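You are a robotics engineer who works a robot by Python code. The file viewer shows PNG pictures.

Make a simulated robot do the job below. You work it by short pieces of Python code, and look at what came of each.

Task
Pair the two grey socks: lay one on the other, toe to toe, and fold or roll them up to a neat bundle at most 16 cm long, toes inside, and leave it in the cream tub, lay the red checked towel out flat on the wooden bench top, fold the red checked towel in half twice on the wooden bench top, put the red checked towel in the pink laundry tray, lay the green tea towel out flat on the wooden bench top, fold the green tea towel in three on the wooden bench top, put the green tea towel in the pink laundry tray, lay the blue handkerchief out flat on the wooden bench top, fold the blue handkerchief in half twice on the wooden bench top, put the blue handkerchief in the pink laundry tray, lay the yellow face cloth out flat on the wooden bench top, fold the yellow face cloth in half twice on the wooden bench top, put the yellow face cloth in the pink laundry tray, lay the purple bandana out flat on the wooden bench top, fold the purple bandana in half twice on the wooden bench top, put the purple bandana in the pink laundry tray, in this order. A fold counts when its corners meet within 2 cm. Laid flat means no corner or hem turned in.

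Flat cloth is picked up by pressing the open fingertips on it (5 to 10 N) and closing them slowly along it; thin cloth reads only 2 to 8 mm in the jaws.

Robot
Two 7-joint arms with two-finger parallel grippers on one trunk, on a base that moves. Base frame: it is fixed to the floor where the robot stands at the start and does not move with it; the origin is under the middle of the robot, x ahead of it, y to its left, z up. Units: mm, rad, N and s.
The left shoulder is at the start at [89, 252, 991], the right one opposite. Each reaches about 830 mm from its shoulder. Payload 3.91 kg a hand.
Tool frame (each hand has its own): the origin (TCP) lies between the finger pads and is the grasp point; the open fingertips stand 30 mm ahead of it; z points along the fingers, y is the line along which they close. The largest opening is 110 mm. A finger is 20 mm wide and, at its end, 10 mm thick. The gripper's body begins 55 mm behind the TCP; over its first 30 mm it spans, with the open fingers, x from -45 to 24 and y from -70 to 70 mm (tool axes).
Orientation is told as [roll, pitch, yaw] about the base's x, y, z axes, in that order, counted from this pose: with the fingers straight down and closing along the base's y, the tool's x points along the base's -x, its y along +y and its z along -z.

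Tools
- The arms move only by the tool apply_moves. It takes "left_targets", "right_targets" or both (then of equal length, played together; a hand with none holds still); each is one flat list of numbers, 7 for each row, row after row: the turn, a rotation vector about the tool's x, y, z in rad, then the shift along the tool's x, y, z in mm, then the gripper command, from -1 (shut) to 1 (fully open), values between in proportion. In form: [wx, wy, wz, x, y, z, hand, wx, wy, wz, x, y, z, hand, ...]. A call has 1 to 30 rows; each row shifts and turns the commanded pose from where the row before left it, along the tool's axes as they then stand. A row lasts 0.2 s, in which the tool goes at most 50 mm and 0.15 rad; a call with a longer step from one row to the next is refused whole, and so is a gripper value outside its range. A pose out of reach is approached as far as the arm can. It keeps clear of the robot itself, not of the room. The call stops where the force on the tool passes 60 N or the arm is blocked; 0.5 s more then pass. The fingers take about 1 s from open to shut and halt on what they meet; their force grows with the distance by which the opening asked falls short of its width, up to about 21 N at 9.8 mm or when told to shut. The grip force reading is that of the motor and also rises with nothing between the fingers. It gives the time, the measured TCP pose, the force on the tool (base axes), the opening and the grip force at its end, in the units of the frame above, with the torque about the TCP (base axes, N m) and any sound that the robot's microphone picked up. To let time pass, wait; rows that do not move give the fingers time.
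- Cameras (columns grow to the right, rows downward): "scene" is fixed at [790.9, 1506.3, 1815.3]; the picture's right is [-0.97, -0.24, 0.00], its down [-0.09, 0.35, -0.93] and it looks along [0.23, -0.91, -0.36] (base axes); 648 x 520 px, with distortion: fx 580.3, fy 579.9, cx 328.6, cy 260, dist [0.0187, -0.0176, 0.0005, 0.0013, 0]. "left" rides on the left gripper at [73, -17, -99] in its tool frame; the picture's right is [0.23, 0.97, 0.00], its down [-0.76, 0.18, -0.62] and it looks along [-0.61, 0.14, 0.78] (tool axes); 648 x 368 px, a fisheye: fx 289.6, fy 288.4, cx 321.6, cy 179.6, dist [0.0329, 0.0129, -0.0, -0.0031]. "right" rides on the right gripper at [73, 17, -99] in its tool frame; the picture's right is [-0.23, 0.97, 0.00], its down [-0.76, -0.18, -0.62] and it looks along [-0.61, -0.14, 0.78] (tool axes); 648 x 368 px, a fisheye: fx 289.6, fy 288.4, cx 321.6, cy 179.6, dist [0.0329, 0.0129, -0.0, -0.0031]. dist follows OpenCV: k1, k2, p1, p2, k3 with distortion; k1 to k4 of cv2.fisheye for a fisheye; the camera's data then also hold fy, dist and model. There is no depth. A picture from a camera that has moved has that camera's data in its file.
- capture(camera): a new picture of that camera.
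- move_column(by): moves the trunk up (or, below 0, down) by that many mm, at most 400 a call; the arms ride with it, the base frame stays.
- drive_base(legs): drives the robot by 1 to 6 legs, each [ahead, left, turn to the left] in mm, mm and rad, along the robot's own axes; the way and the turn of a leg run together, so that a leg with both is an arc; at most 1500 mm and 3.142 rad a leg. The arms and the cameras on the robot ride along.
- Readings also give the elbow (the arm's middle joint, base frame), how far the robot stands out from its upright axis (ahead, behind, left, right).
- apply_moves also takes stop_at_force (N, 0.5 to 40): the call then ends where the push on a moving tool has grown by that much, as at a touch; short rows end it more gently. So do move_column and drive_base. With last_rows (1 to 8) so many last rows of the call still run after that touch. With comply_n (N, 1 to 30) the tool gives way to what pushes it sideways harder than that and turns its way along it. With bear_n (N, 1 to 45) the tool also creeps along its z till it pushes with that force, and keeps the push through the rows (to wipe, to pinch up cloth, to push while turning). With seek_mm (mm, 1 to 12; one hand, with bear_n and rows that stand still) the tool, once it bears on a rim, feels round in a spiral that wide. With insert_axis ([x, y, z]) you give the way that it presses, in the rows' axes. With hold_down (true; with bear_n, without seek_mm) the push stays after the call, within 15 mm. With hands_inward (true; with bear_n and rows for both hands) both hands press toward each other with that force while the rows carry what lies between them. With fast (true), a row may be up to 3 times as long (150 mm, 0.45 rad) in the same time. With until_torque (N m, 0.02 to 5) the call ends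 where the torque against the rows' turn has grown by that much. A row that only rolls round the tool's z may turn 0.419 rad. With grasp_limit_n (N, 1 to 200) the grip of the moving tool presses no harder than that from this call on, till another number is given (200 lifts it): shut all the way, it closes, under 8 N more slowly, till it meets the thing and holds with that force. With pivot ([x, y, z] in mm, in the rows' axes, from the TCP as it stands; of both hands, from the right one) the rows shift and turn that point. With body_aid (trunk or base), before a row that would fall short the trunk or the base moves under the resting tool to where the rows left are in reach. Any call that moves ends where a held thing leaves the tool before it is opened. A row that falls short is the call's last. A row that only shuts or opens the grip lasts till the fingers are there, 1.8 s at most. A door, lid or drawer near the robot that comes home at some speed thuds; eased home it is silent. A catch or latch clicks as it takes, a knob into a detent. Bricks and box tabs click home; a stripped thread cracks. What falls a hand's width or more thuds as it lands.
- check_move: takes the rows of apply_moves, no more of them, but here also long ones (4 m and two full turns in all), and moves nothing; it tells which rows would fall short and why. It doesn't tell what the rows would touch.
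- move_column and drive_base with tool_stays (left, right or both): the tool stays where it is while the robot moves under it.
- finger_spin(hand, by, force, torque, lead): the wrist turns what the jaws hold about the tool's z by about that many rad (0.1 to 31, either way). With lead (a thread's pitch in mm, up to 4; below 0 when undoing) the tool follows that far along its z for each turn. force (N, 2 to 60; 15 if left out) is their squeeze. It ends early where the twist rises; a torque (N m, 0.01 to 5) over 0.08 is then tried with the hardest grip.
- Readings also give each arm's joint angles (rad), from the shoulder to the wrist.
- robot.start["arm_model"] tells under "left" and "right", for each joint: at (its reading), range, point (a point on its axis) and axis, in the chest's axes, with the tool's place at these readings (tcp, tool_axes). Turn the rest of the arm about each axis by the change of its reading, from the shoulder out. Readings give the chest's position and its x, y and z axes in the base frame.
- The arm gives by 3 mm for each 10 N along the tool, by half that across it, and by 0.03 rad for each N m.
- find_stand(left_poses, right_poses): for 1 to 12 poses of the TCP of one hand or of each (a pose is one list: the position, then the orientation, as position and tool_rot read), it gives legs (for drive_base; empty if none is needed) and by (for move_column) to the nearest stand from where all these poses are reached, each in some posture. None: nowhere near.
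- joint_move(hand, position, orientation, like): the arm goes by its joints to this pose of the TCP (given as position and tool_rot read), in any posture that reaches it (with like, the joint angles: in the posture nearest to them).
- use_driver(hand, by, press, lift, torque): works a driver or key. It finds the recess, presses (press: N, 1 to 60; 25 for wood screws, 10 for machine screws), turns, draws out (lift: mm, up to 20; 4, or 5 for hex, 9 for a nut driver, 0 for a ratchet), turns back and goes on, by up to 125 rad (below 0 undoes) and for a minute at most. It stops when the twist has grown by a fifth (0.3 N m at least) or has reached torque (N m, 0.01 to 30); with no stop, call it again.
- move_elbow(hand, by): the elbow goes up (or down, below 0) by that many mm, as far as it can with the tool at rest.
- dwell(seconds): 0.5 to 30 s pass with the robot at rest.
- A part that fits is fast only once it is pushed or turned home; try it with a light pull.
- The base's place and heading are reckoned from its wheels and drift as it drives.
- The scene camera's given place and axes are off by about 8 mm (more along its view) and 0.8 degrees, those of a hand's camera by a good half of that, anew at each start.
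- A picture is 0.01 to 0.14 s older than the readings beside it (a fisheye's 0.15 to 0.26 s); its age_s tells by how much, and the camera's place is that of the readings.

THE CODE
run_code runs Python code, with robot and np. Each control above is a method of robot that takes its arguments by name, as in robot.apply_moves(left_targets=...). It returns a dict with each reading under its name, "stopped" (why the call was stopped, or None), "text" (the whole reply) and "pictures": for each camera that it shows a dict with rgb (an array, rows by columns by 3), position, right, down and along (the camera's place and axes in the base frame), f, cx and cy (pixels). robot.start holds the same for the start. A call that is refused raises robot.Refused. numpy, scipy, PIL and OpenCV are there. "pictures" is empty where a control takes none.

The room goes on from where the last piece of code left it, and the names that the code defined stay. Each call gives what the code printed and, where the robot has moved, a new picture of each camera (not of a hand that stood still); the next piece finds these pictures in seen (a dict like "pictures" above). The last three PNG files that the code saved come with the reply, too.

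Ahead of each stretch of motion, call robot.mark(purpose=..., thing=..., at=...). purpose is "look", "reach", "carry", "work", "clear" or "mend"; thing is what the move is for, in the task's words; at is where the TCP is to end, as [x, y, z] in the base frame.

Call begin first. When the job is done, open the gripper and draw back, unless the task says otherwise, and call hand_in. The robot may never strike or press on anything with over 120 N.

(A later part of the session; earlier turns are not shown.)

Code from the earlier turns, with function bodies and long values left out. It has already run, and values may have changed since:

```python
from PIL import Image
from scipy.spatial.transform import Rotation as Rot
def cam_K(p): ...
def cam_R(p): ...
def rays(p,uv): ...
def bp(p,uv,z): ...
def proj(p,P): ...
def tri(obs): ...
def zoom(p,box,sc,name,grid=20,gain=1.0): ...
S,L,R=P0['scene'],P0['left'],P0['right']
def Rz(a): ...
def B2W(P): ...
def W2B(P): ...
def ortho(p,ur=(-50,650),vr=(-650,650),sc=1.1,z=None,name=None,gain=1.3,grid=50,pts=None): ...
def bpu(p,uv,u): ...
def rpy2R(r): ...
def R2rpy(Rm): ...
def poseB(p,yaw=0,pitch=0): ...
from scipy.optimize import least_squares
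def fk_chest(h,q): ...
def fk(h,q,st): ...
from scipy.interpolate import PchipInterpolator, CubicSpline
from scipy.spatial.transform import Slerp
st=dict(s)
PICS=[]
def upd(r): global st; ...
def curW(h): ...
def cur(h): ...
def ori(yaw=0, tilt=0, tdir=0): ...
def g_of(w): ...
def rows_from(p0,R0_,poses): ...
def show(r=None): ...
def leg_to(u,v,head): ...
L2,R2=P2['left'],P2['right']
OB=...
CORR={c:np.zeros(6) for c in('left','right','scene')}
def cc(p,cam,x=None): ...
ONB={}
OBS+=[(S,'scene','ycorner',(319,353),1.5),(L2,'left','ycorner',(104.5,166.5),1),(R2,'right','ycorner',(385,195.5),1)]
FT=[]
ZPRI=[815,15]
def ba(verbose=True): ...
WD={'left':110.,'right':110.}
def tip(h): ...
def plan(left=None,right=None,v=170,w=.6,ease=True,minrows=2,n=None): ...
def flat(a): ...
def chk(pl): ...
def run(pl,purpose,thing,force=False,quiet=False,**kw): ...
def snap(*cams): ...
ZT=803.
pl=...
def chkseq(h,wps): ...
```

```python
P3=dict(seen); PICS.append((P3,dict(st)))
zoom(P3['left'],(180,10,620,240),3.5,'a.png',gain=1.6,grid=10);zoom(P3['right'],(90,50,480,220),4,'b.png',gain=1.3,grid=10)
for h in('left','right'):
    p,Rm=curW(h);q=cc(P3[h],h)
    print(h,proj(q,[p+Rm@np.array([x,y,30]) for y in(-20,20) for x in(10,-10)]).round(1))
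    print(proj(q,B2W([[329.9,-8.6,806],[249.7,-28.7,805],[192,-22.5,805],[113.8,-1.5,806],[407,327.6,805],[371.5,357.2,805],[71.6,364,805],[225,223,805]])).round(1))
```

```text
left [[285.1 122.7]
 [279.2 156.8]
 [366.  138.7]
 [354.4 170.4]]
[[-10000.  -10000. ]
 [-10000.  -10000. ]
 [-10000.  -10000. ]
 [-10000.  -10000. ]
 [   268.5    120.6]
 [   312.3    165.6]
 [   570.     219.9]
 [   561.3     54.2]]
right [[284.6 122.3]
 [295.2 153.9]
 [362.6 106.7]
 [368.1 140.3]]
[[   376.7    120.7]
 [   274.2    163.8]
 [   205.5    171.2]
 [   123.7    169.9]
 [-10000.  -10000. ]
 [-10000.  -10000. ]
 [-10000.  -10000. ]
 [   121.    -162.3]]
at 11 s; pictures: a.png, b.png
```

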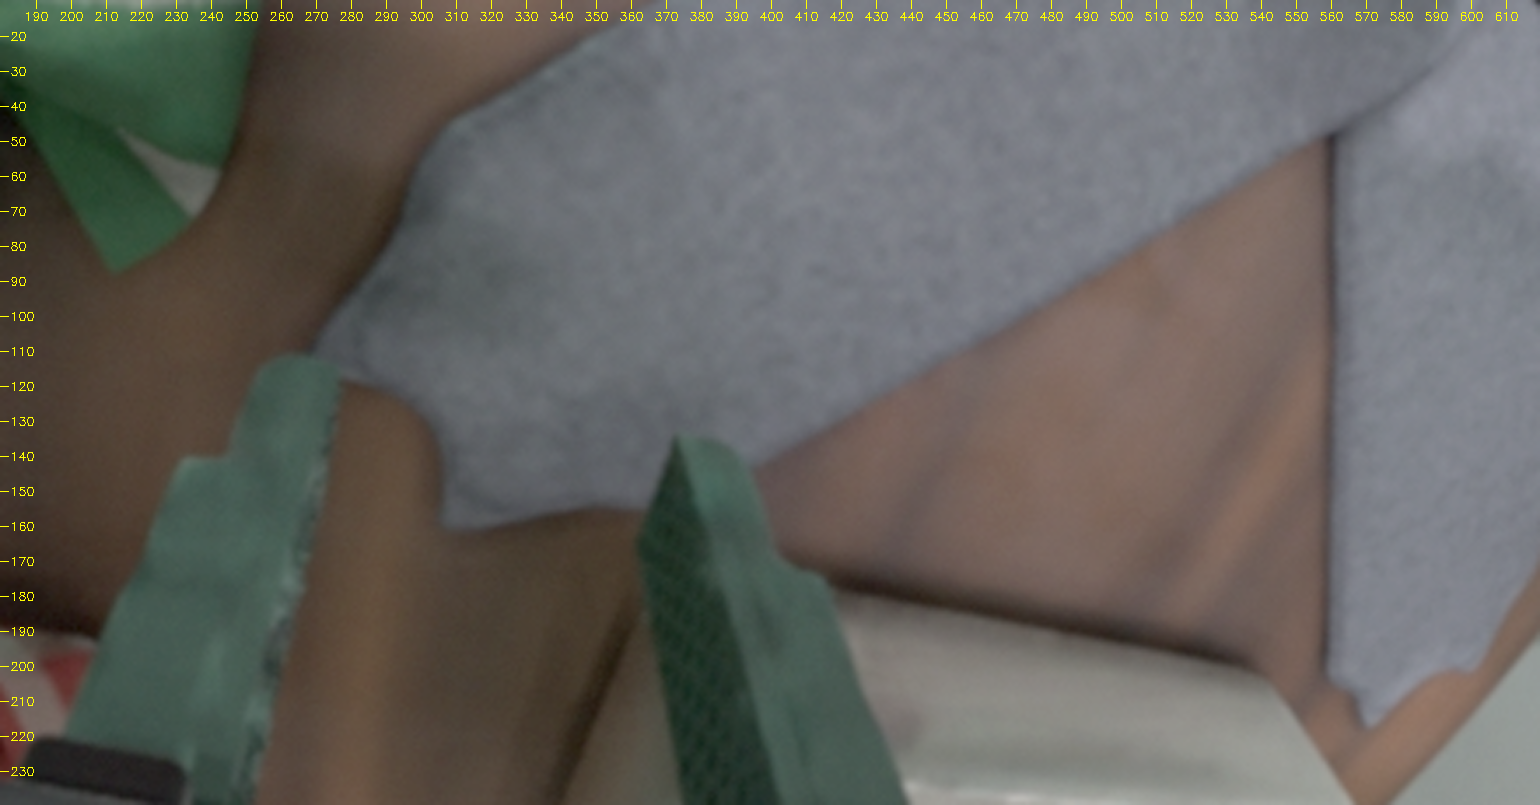

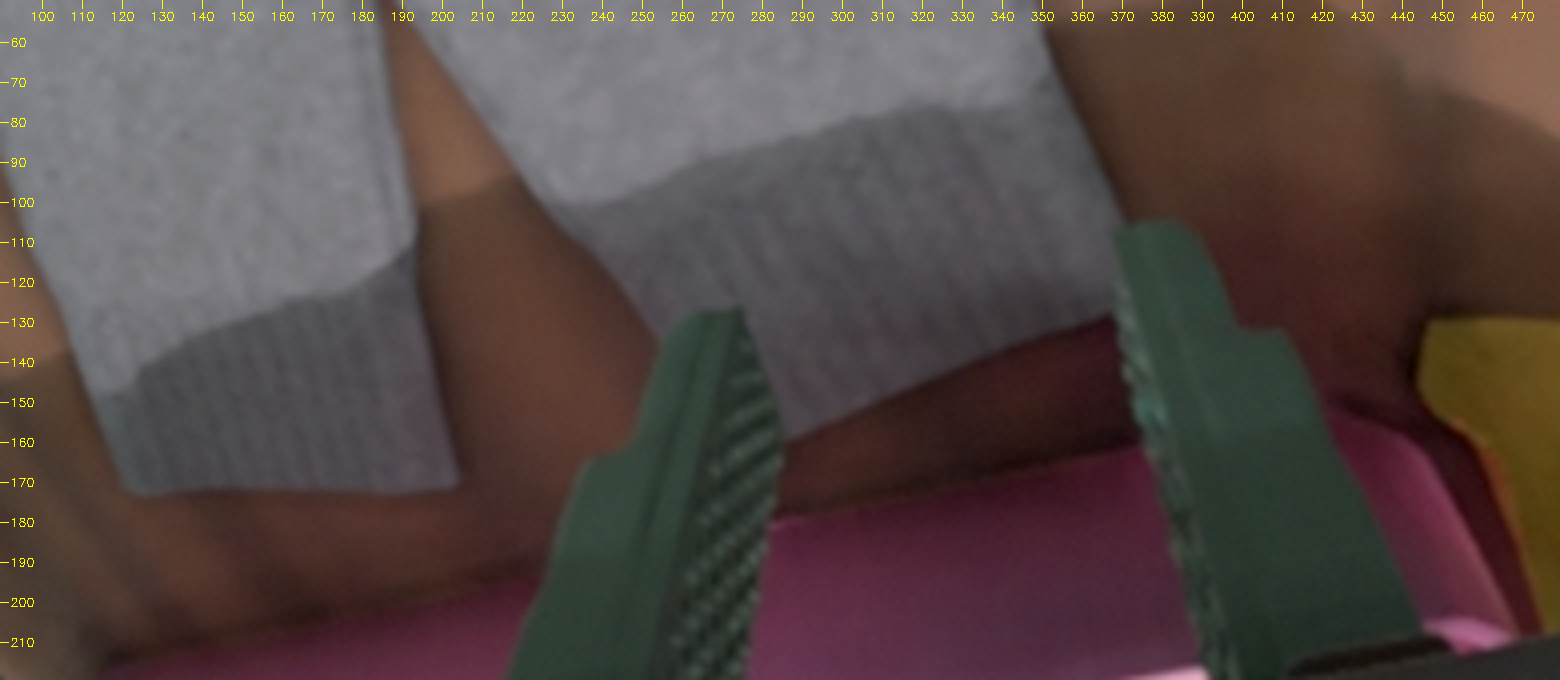

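```python
L3,R3=P3['left'],P3['right']
OBS+=[(L3,'left','At_near',(306,161),1),(L3,'left','Bt_far',(571.5,217.5),1),(L3,'left','cross',(560,48),1.5),(R3,'right','Bc_far',(204.5,171),1),(R3,'right','Bc_near',(120.5,172.5),1),(R3,'right','ycorner',(446,129.5),1.5),
 (L3,'left','gcorner',(213,87.5),1),(L2,'left','gcorner',(275,223),1)]
FT=[f+(55,) for f in FT]
for h,pic,uvs in(('left',L3,[(277,114),None,(373,134.5),(362,165)]),('right',R3,[(275,127),(285.5,160),(368,106.5),None])):
    p,Rm=curW(h)
    for uv,(x,y) in zip(uvs,[(1,-1),(-1,-1),(1,1),(-1,1)]):
        if uv: FT.append((pic,h,p,Rm,x,y,uv,st[h+'_width']/2))
def ba(verbose=True):
    names=sorted({o[2] for o in OBS}); X0=[]
    for n in names:
        ob=[(cc(o[0],o[1]),o[3]) for o in OBS if o[2]==n]
        X0.append(tri(ob)[0] if (len(ob)>1 and n not in ONB) else bp(ob[0][0],ob[0][1],ZT)[0])
    x0=np.r_[CORR['left'],CORR['right'],CORR['scene'],ZT,10,3,30,np.ravel(X0)]
    def res(x):
        C={'left':x[:6],'right':x[6:12],'scene':x[12:18]};X=dict(zip(names,x[22:].reshape(-1,3)));r=[];cache={}
        for pic,cam,n,uv,sg in OBS:
            if id(pic) not in cache: cache[id(pic)]=cc(pic,cam,C[cam])
            r+=list((proj(cache[id(pic)],X[n])[0]-uv)/sg)
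        for pic,h,p,Rm,a,b,uv,hw in FT: r+=list((proj(cc(pic,h,C[h]),p+Rm@np.array([a*x[19],b*(hw+x[20]),x[21]]))[0]-uv)/(1.5 if hw>50 else 3))
        for n in names:
            if n in ONB: r.append((X[n][2]-x[18]-ONB[n])/1.5)
        r+=list(x[:3]/3)+list(x[3:6]/.006)+list(x[6:9]/3)+list(x[9:12]/.006)+list(x[12:15]/10)+list(x[15:18]/.012)
        r+=[(x[18]-ZPRI[0])/ZPRI[1],(x[19]-10)/1,(x[20]-3)/2,(x[21]-30)/1]
        return np.array(r)
    o=least_squares(res,x0,x_scale=np.r_[([1]*3+[.003]*3)*3,np.ones(len(x0)-18)],loss='soft_l1');x=o.x
    CORR['left'],CORR['right'],CORR['scene']=x[:6],x[6:12],x[12:18]
    if verbose:
        print('cost',o.cost,'n',len(o.fun),'ZT',x[18],'tip',x[19:22]);print({k:(v[:3].round(1),np.degrees(v[3:]).round(2)) for k,v in CORR.items()})
        for n,X in zip(names,x[22:].reshape(-1,3)): print(n,W2B(X).round(1))
        print([(OBS[i][1],OBS[i][2],o.fun[2*i:2*i+2].round(1)) for i in range(len(OBS)) if np.abs(o.fun[2*i:2*i+2]).max()>2]);print(o.fun[2*len(OBS):2*len(OBS)+2*len(FT)].round(1))
    return x[18]
ZT=ba()
a=ortho(cc(L3,'left'),ur=(0,480),vr=(200,420),sc=2.2,z=ZT+3,gain=1.6,pts=[(395,312),(355,312)]);b=ortho(cc(R3,'right'),ur=(0,480),vr=(-80,140),sc=2.2,z=ZT+3,pts=[(320,15),(280,15)])
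Image.fromarray(np.hstack([a,b])).save('a.png')
```

```text
cost 23.99130363786817 n 134 ZT 801.7649153302143 tip [ 9.74816267  2.42850607 29.59173453]
{'left': (array([ 0.5, -3.7,  5.4]), array([-0.17, -0.1 ,  0.71])), 'right': (array([-0.7,  2. ,  0.6]), array([-0.27,  0.03,  0.05])), 'scene': (array([ 4.6, -1.2,  6.9]), array([-0.49, -0.47, -0.33]))}
Ac_far [330.   -9.6 805.8]
Ac_near [249.7 -29.1 805. ]
At_far [409.5 326.2 803.8]
At_near [376.3 356.4 803.8]
Bc_far [192.1 -22.1 804.8]
Bc_near [ 1.135e+02 -8.000e-01  8.080e+02]
Bt_far [ 73.8 364.2 804.9]
benchFL [  5.3 585.4 801.8]
benchFR [  17.3 -591.   801.6]
cross [227.1 222.4 803.8]
gcorner [446.3 313.2 801.1]
ycorner [380.4 -27.2 803.3]
[]
[-0.5 -0.8 -0.  -0.5  0.5 -1.6  0.6 -1.1 -0.7  0.7 -0.4  1.3 -0.5 -0.3
  0.2 -0.4  0.9  2.3 -0.7  1.3 -0.9  1.5  1.2 -0.8  1.4 -1.5 -0.2 -0. ]
at 11 s; pictures: a.png
```

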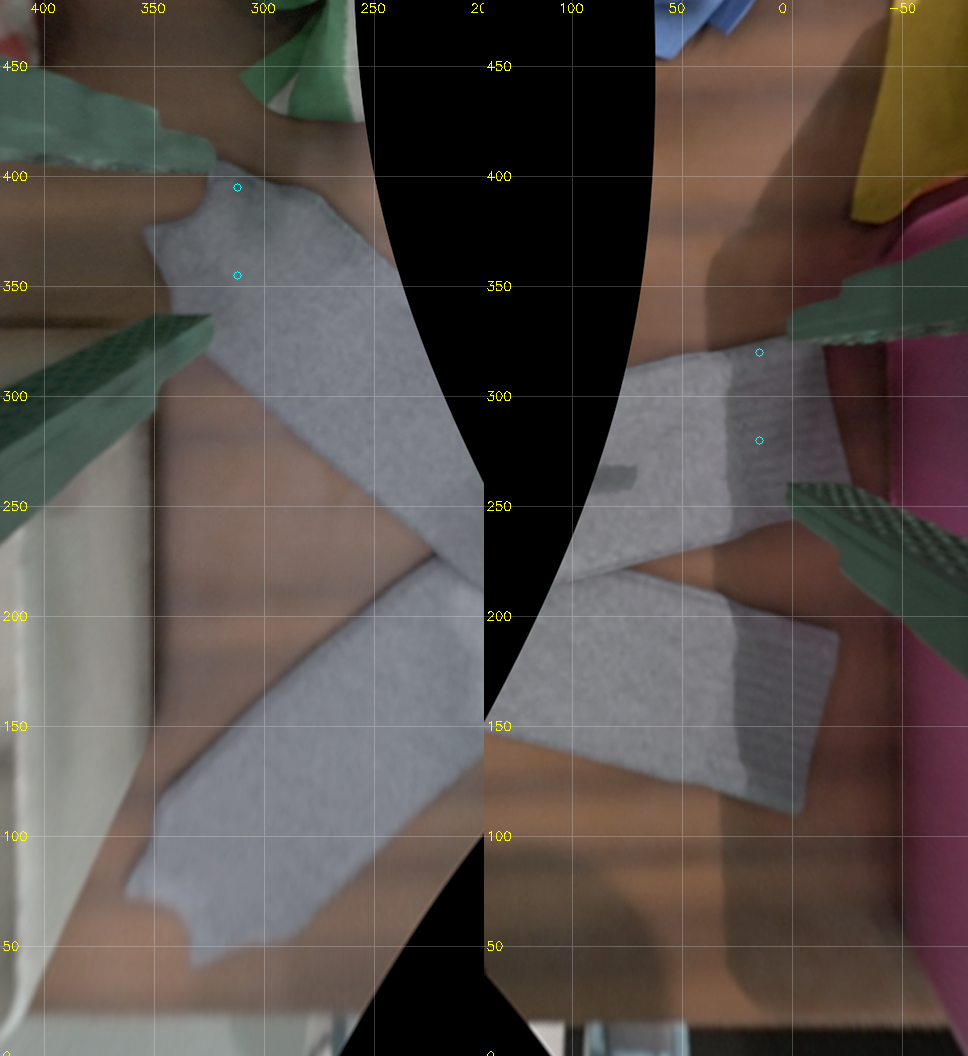

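```python
r=run(plan(left=[((373,311,813),ori(90))],right=[((298,15,813),ori(-90))],v=90),'reach','grey socks')
def still(hands,widths,**kw):
    n=len(widths) if not isinstance(widths,dict) else len(next(iter(widths.values())))
    a={}
    for h in hands:
        ws=widths[h] if isinstance(widths,dict) else widths
        a[h+'_targets']=flat([[0]*6+[g_of(w)] for w in ws]);WD[h]=float(ws[-1])
    r=upd(robot.apply_moves(**a,**kw))
    extra=[l for l in r['text'].split('\n') if not any(l.startswith(x) for x in('time_s','left_','right_','trunk','robot x','stands','chest','left joints','right joints'))]
    if extra: print(extra)
    show();return r
robot.mark(purpose='work',thing='grey socks',at=flat(B2W([373,311,835])))
r=still(['left','right'],[40]*6,bear_n=7)
```

```text
rows 4
t 12.0 stopped: None
left: tcp[373.8 310.4 842.2] tip[373.9 310.3 812.2] z[ 0. -0. -1.] y[-1. -0. -0.] w=39.8 gf=0.0 F=[0.4, -0.2, -0.9] q=[ 2.43  0.36 -1.88  1.14 -1.28  1.46 -0.84] el=[ 124.  492. 1057.]
right: tcp[298.3  14.3 841.4] tip[298.3  14.3 811.4] z[ 0. -0. -1.] y[ 1. -0.  0.] w=40.4 gf=0.1 F=[0.1, 0.8, -1.0] q=[ 2.43  0.49 -1.79  1.54 -1.36  1.47 -0.55] el=[ 115. -235. 1057.]
t 13.5 stopped: None
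left: tcp[373.7 309.7 832. ] tip[373.8 309.6 802. ] z[ 0. -0. -1.] y[-1. -0. -0.] w=39.8 gf=0.0 F=[0.8, 1.1, 6.9] q=[ 2.41  0.36 -1.88  1.14 -1.29  1.44 -0.84] el=[ 126.  492. 1049.]
right: tcp[298.4  14.6 832. ] tip[298.5  14.5 802. ] z[ 0. -0. -1.] y[ 1. -0.  0.] w=40.3 gf=0.0 F=[1.3, -0.3, 7.3] q=[ 2.41  0.48 -1.8   1.54 -1.38  1.45 -0.55] el=[ 116. -235. 1053.]
at 13 s; pictures: scene, right, left
```

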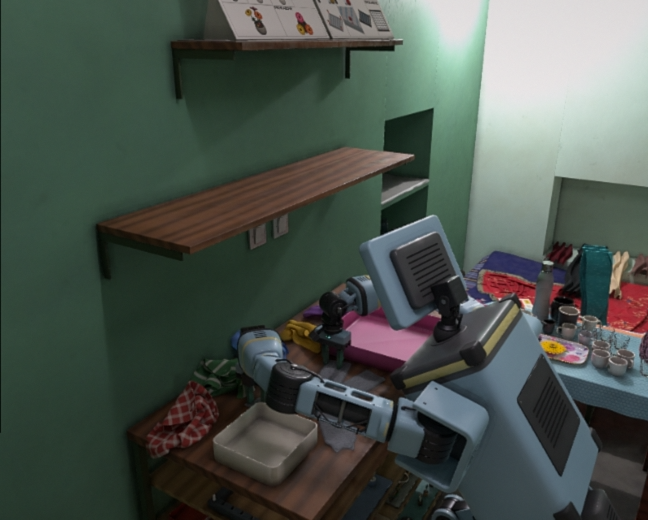

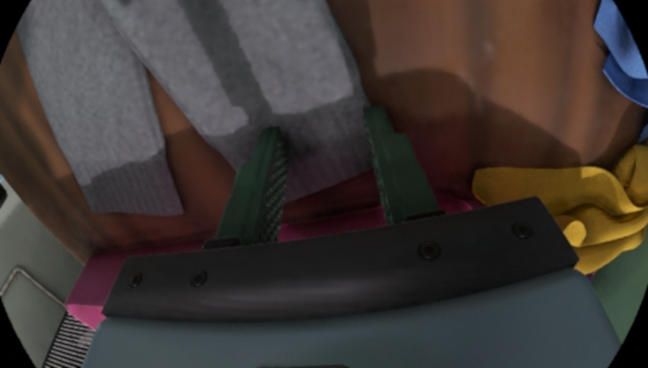

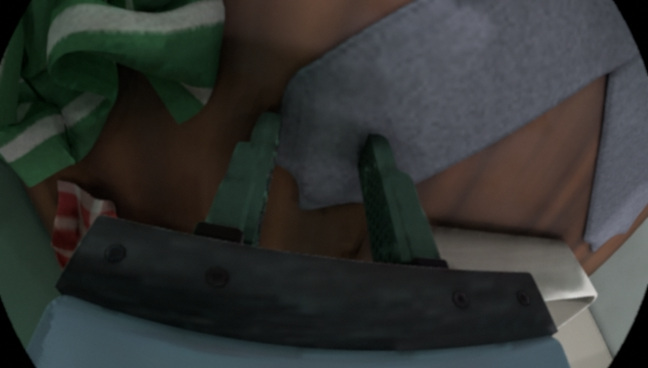

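```python
r=still(['left','right'],[34,28,22,16,10,4,0,0],bear_n=7)
```

```text
t 21.6 stopped: None
left: tcp[372.8 310.5 832.9] tip[373.  310.3 802.9] z[ 0.   -0.01 -1.  ] y[-1.    0.01 -0.  ] w=6.9 gf=3.5 F=[-0.9, 0.1, 6.9] q=[ 2.41  0.37 -1.88  1.15 -1.29  1.44 -0.84] el=[ 127.  496. 1052.]
right: tcp[297.6  13.4 832.6] tip[297.6  13.4 802.6] z[ 0.  0. -1.] y[1. 0. 0.] w=5.4 gf=3.0 F=[0.2, 0.9, 7.7] q=[ 2.41  0.49 -1.79  1.54 -1.38  1.45 -0.55] el=[ 114. -233. 1050.]
at 22 s; pictures: scene, right, left
```

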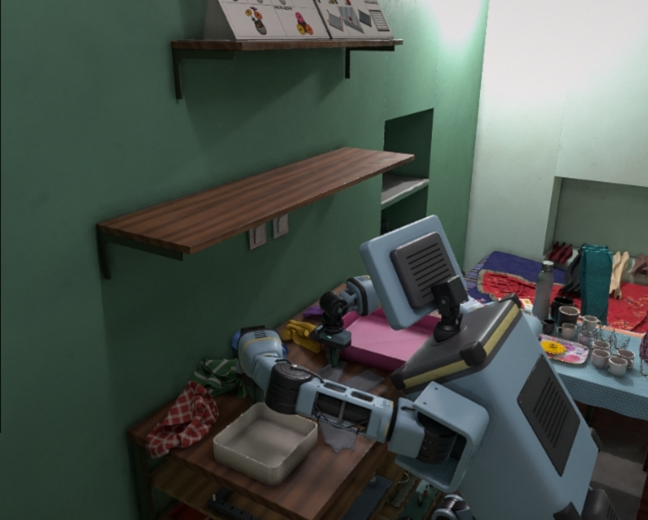

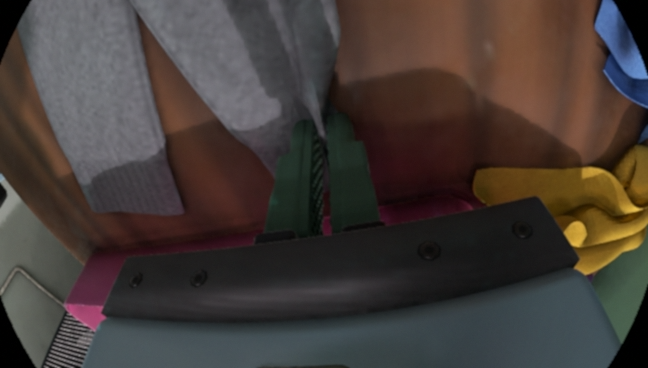

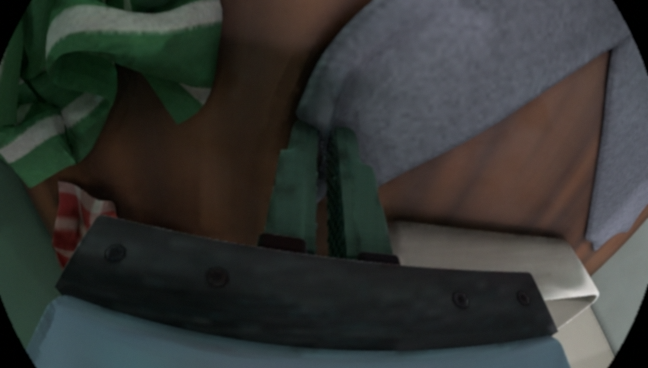

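```python
pl=plan(left=[((362,311,850),ori(90)),((310,313,925),ori(90)),((234,315,965),ori(90,5))],right=[((294,15,826),ori(-90)),((272,18,866),ori(-90)),((234,20,890),ori(-90,8))],v=110)
r=run(pl,'work','grey socks')
```

```text
rows 12
t 24.4 stopped: None
left: tcp[231.8 313.6 989.6] tip[234.3 313.7 959.7] z[ 0.08  0.   -1.  ] y[-1.   -0.   -0.08] w=4.1 gf=21.2 F=[-0.2, -1.0, -0.7] q=[ 2.73  0.64 -1.7   1.76 -1.2   1.65 -0.46] el=[  57.  577. 1130.]
right: tcp[230.6  19.8 917.3] tip[234.7  19.8 887.6] z[ 0.14 -0.   -0.99] y[ 0.99 -0.    0.14] w=3.2 gf=20.9 F=[0.5, 0.4, 0.1] q=[ 2.61  0.6  -1.73  1.88 -1.36  1.5  -0.3 ] el=[  84. -263. 1105.]
at 25 s; pictures: scene, right, left
```

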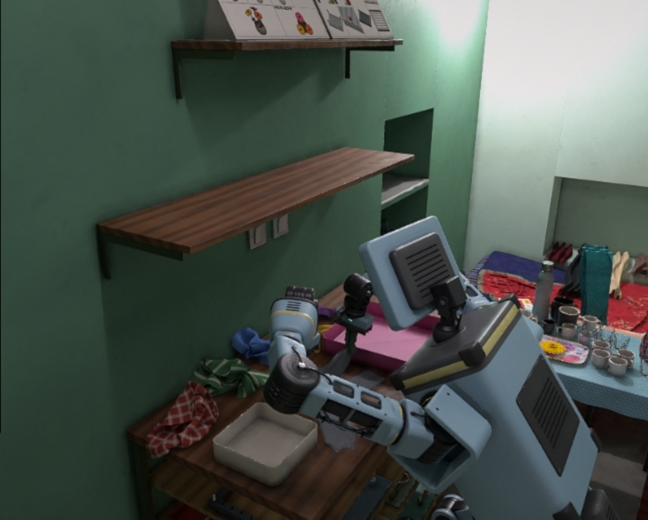

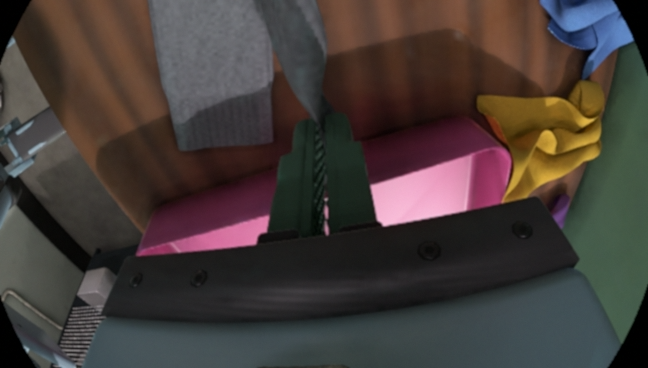

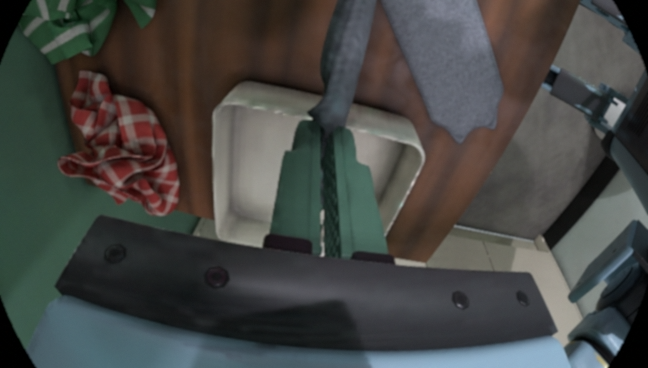

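```python
P4=dict(seen); PICS.append((P4,dict(st)))
zoom(P4['left'],(230,0,520,180),4.5,'a.png',gain=1.5,grid=10);zoom(P4['right'],(130,0,420,180),4.5,'b.png',gain=1.4,grid=10);zoom(P4['scene'],(260,300,420,460),7,'c.png',gain=1.5)
```

```text
at 25 s; pictures: a.png, b.png, c.png
```

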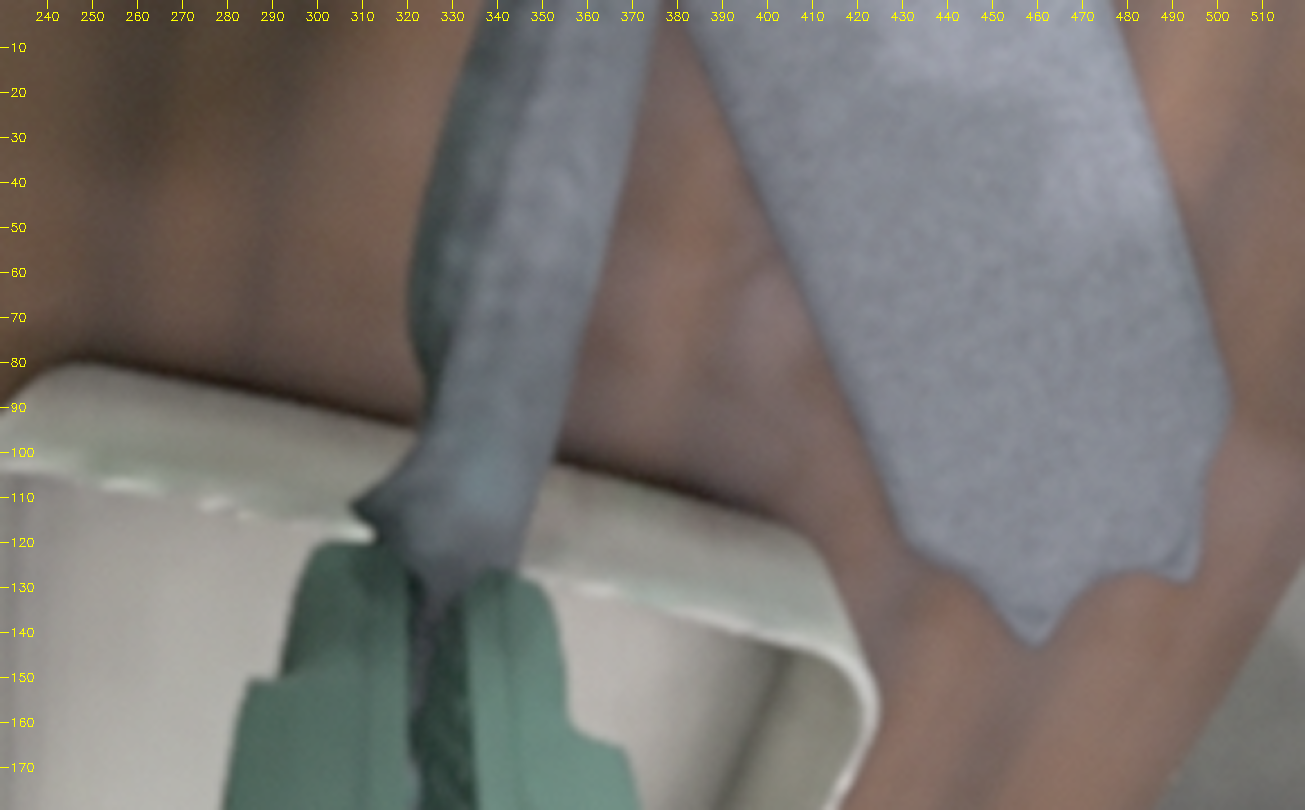

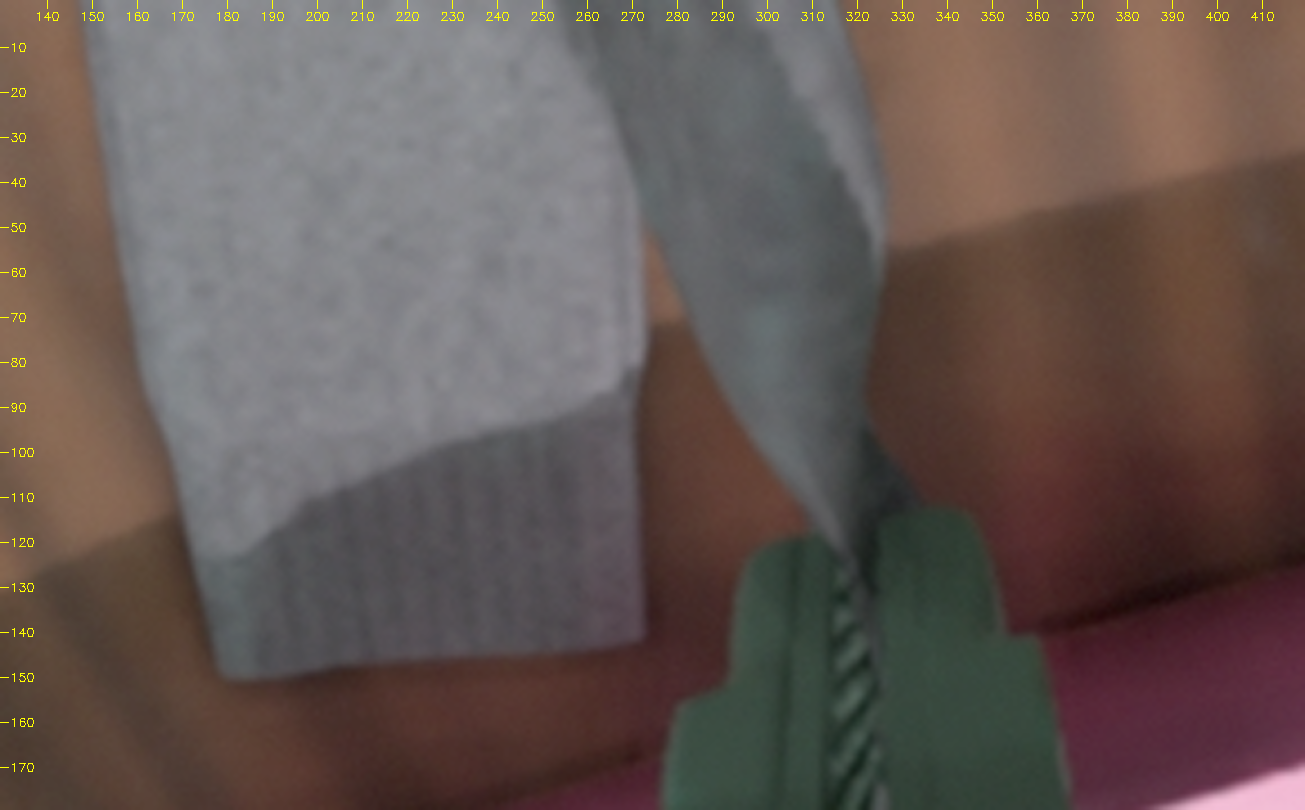

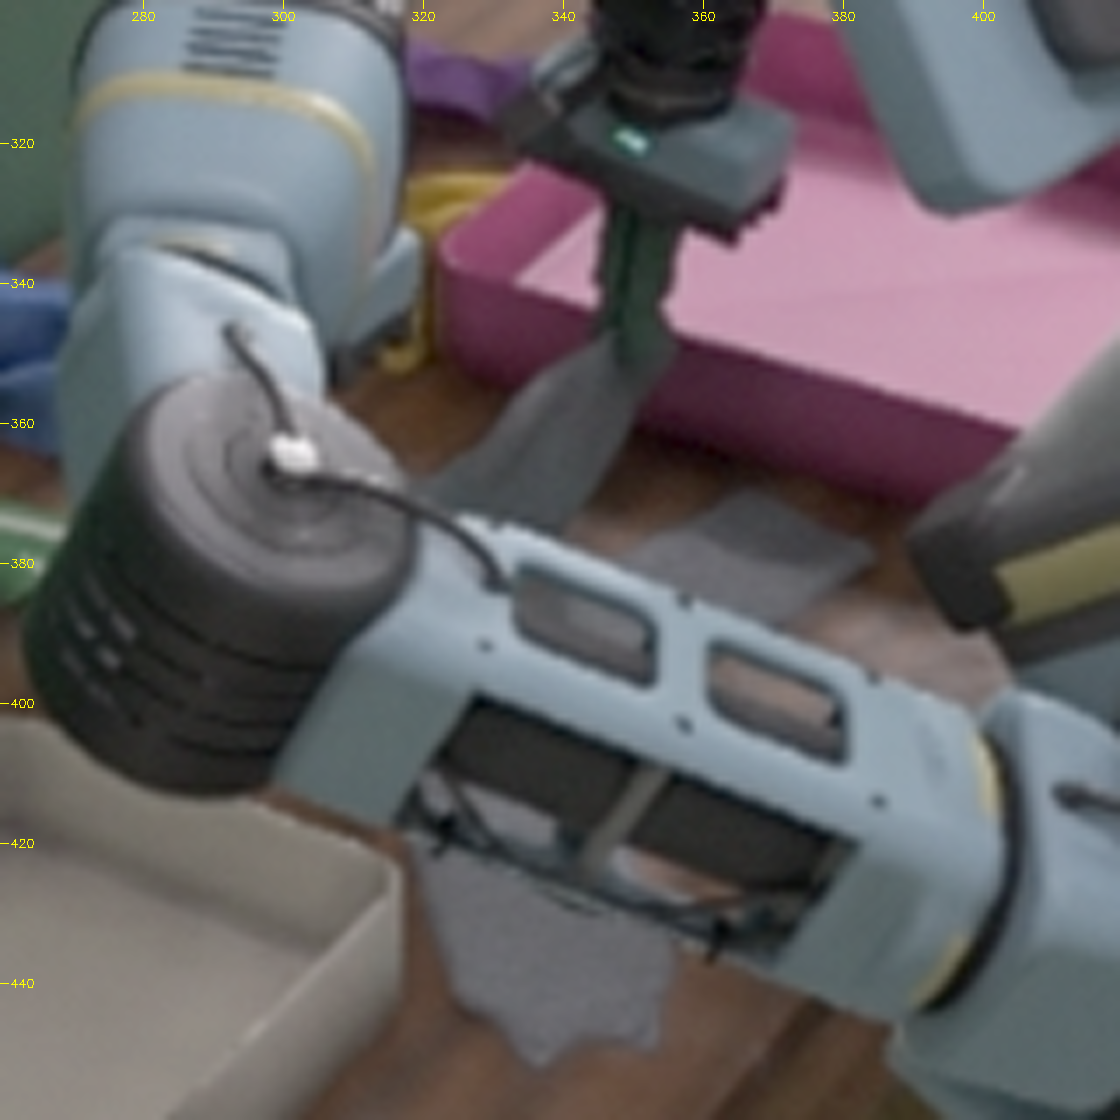

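```python
pl=plan(left=[((222,316,938),ori(90,5)),((165,317,918),ori(90,6)),((112,317,868),ori(90,7)),((88,317,816),ori(90,7))],
        right=[((226,20,866),ori(-90,10)),((195,21,856),ori(-90,14)),((174,21,838),ori(-90,18)),((162,21,817),ori(-90,20))],v=90)
r=run(pl,'carry','grey socks')
```

```text
rows 14
t 31.7 stopped: None
left: tcp[ 83.  317.5 848.4] tip[ 86.7 317.5 818.6] z[ 0.12  0.   -0.99] y[-0.99  0.01 -0.12] w=4.1 gf=21.3 F=[-0.3, 0.3, 0.0] q=[ 2.54  0.82 -1.74  2.48 -1.48  1.45  0.06] el=[  46.  622. 1074.]
right: tcp[153.2  21.6 845.4] tip[163.5  21.5 817.2] z[ 0.34 -0.   -0.94] y[ 0.94 -0.    0.34] w=3.2 gf=21.1 F=[0.4, 0.3, -0.2] q=[ 2.57  0.65 -1.83  2.35 -1.74  1.39  0.14] el=[  80. -278. 1086.]
at 32 s; pictures: scene, right, left
```

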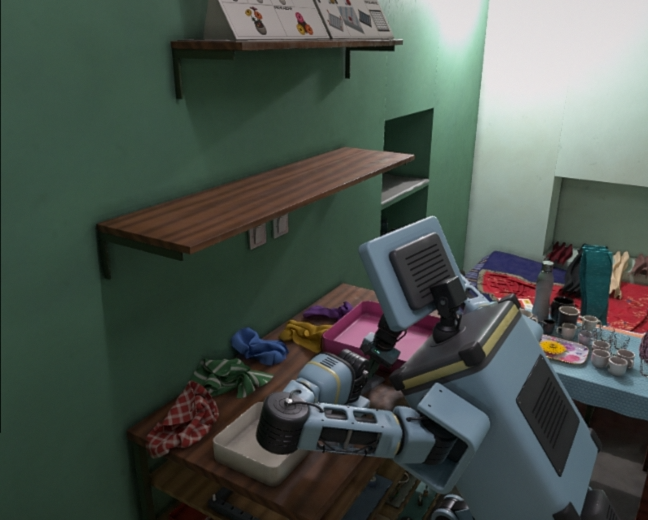

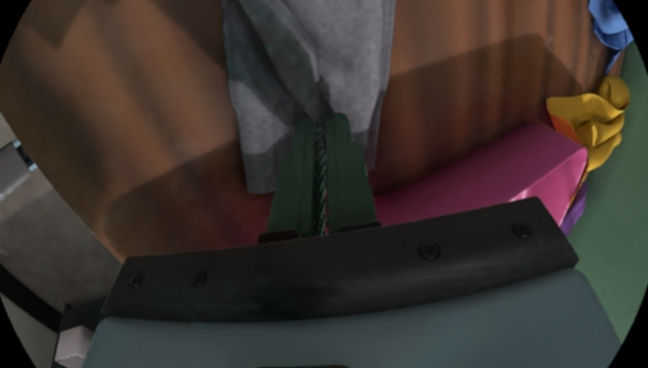

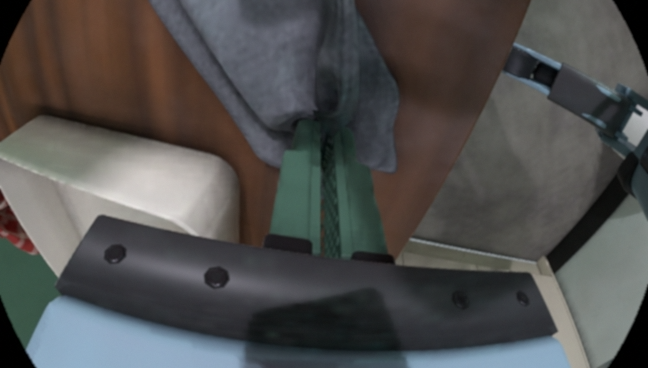

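```python
P5=dict(seen); PICS.append((P5,dict(st)))
zoom(P5['left'],(140,0,440,200),4.5,'a.png',gain=1.5,grid=10);zoom(P5['right'],(180,0,440,210),4.5,'b.png',gain=1.5,grid=10)
```

```text
at 32 s; pictures: a.png, b.png
```

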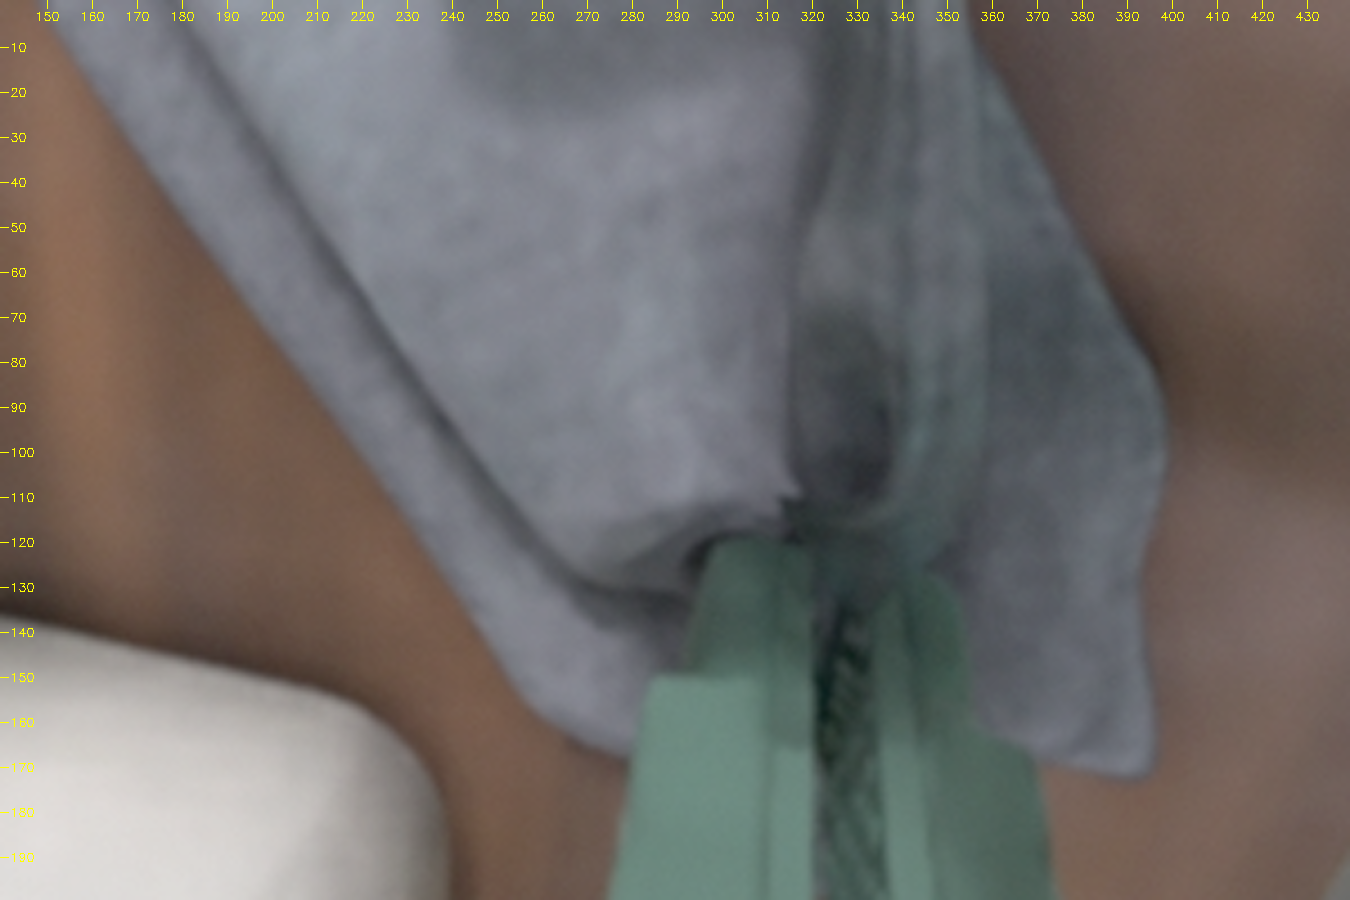

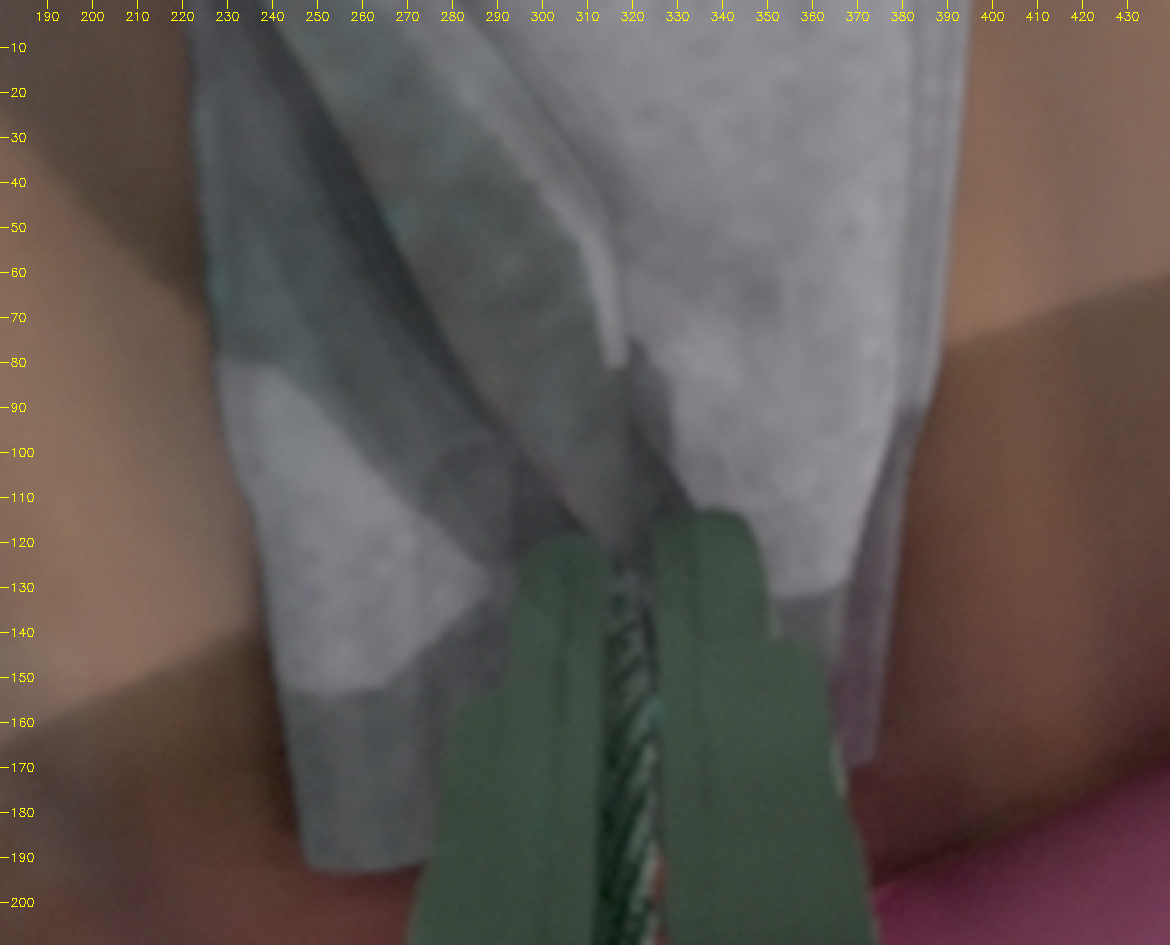

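```python
pl=plan(left=[((93,319,816),None,0),((93,319,822),None,55)],right=[((166,21,817),None,0),((166,21,824),None,55)],v=30,n=5)
r=run(pl,'clear','grey socks')
```

```text
rows 5
t 33.1 stopped: None
left: tcp[ 90.8 317.9 850.9] tip[ 94.6 317.8 821.1] z[ 0.13 -0.   -0.99] y[-0.99 -0.   -0.13] w=54.9 gf=0.0 F=[0.0, -0.3, -0.3] q=[ 2.57  0.82 -1.76  2.45 -1.47  1.44  0.04] el=[  44.  625. 1076.]
right: tcp[156.9  21.  850.5] tip[167.1  21.  822.3] z[ 0.34 -0.   -0.94] y[ 0.94 -0.    0.34] w=54.4 gf=0.0 F=[-0.4, 0.5, 0.0] q=[ 2.58  0.65 -1.82  2.34 -1.72  1.4   0.13] el=[  79. -281. 1088.]
at 33 s; pictures: scene, right, left
```

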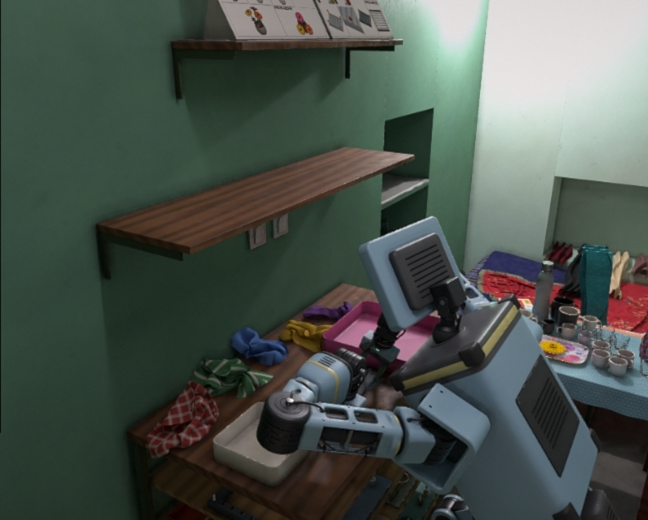

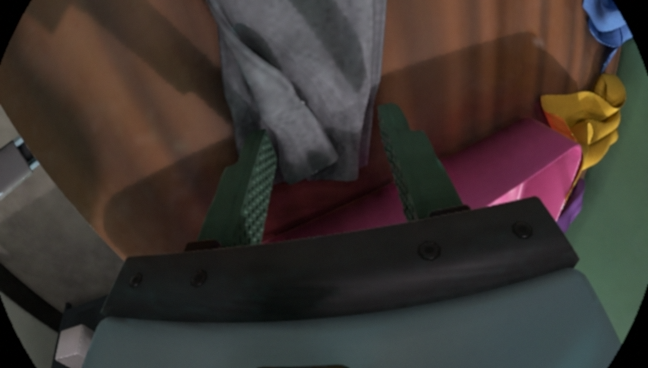

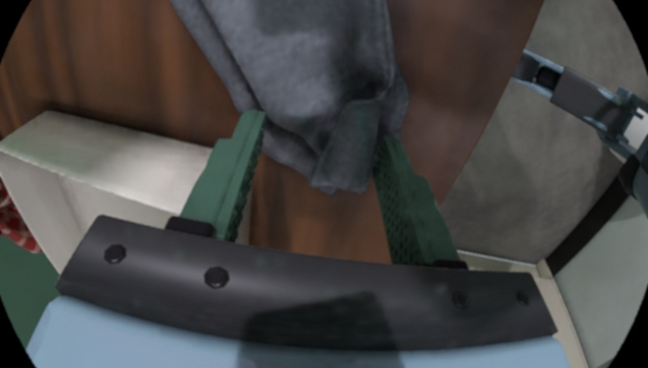

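```python
P6=dict(seen); PICS.append((P6,dict(st)))
zoom(P6['left'],(160,0,460,220),4.5,'a.png',gain=1.6,grid=10);zoom(P6['right'],(180,0,440,210),4.5,'b.png',gain=1.5,grid=10)
```

```text
at 33 s; pictures: a.png, b.png
```

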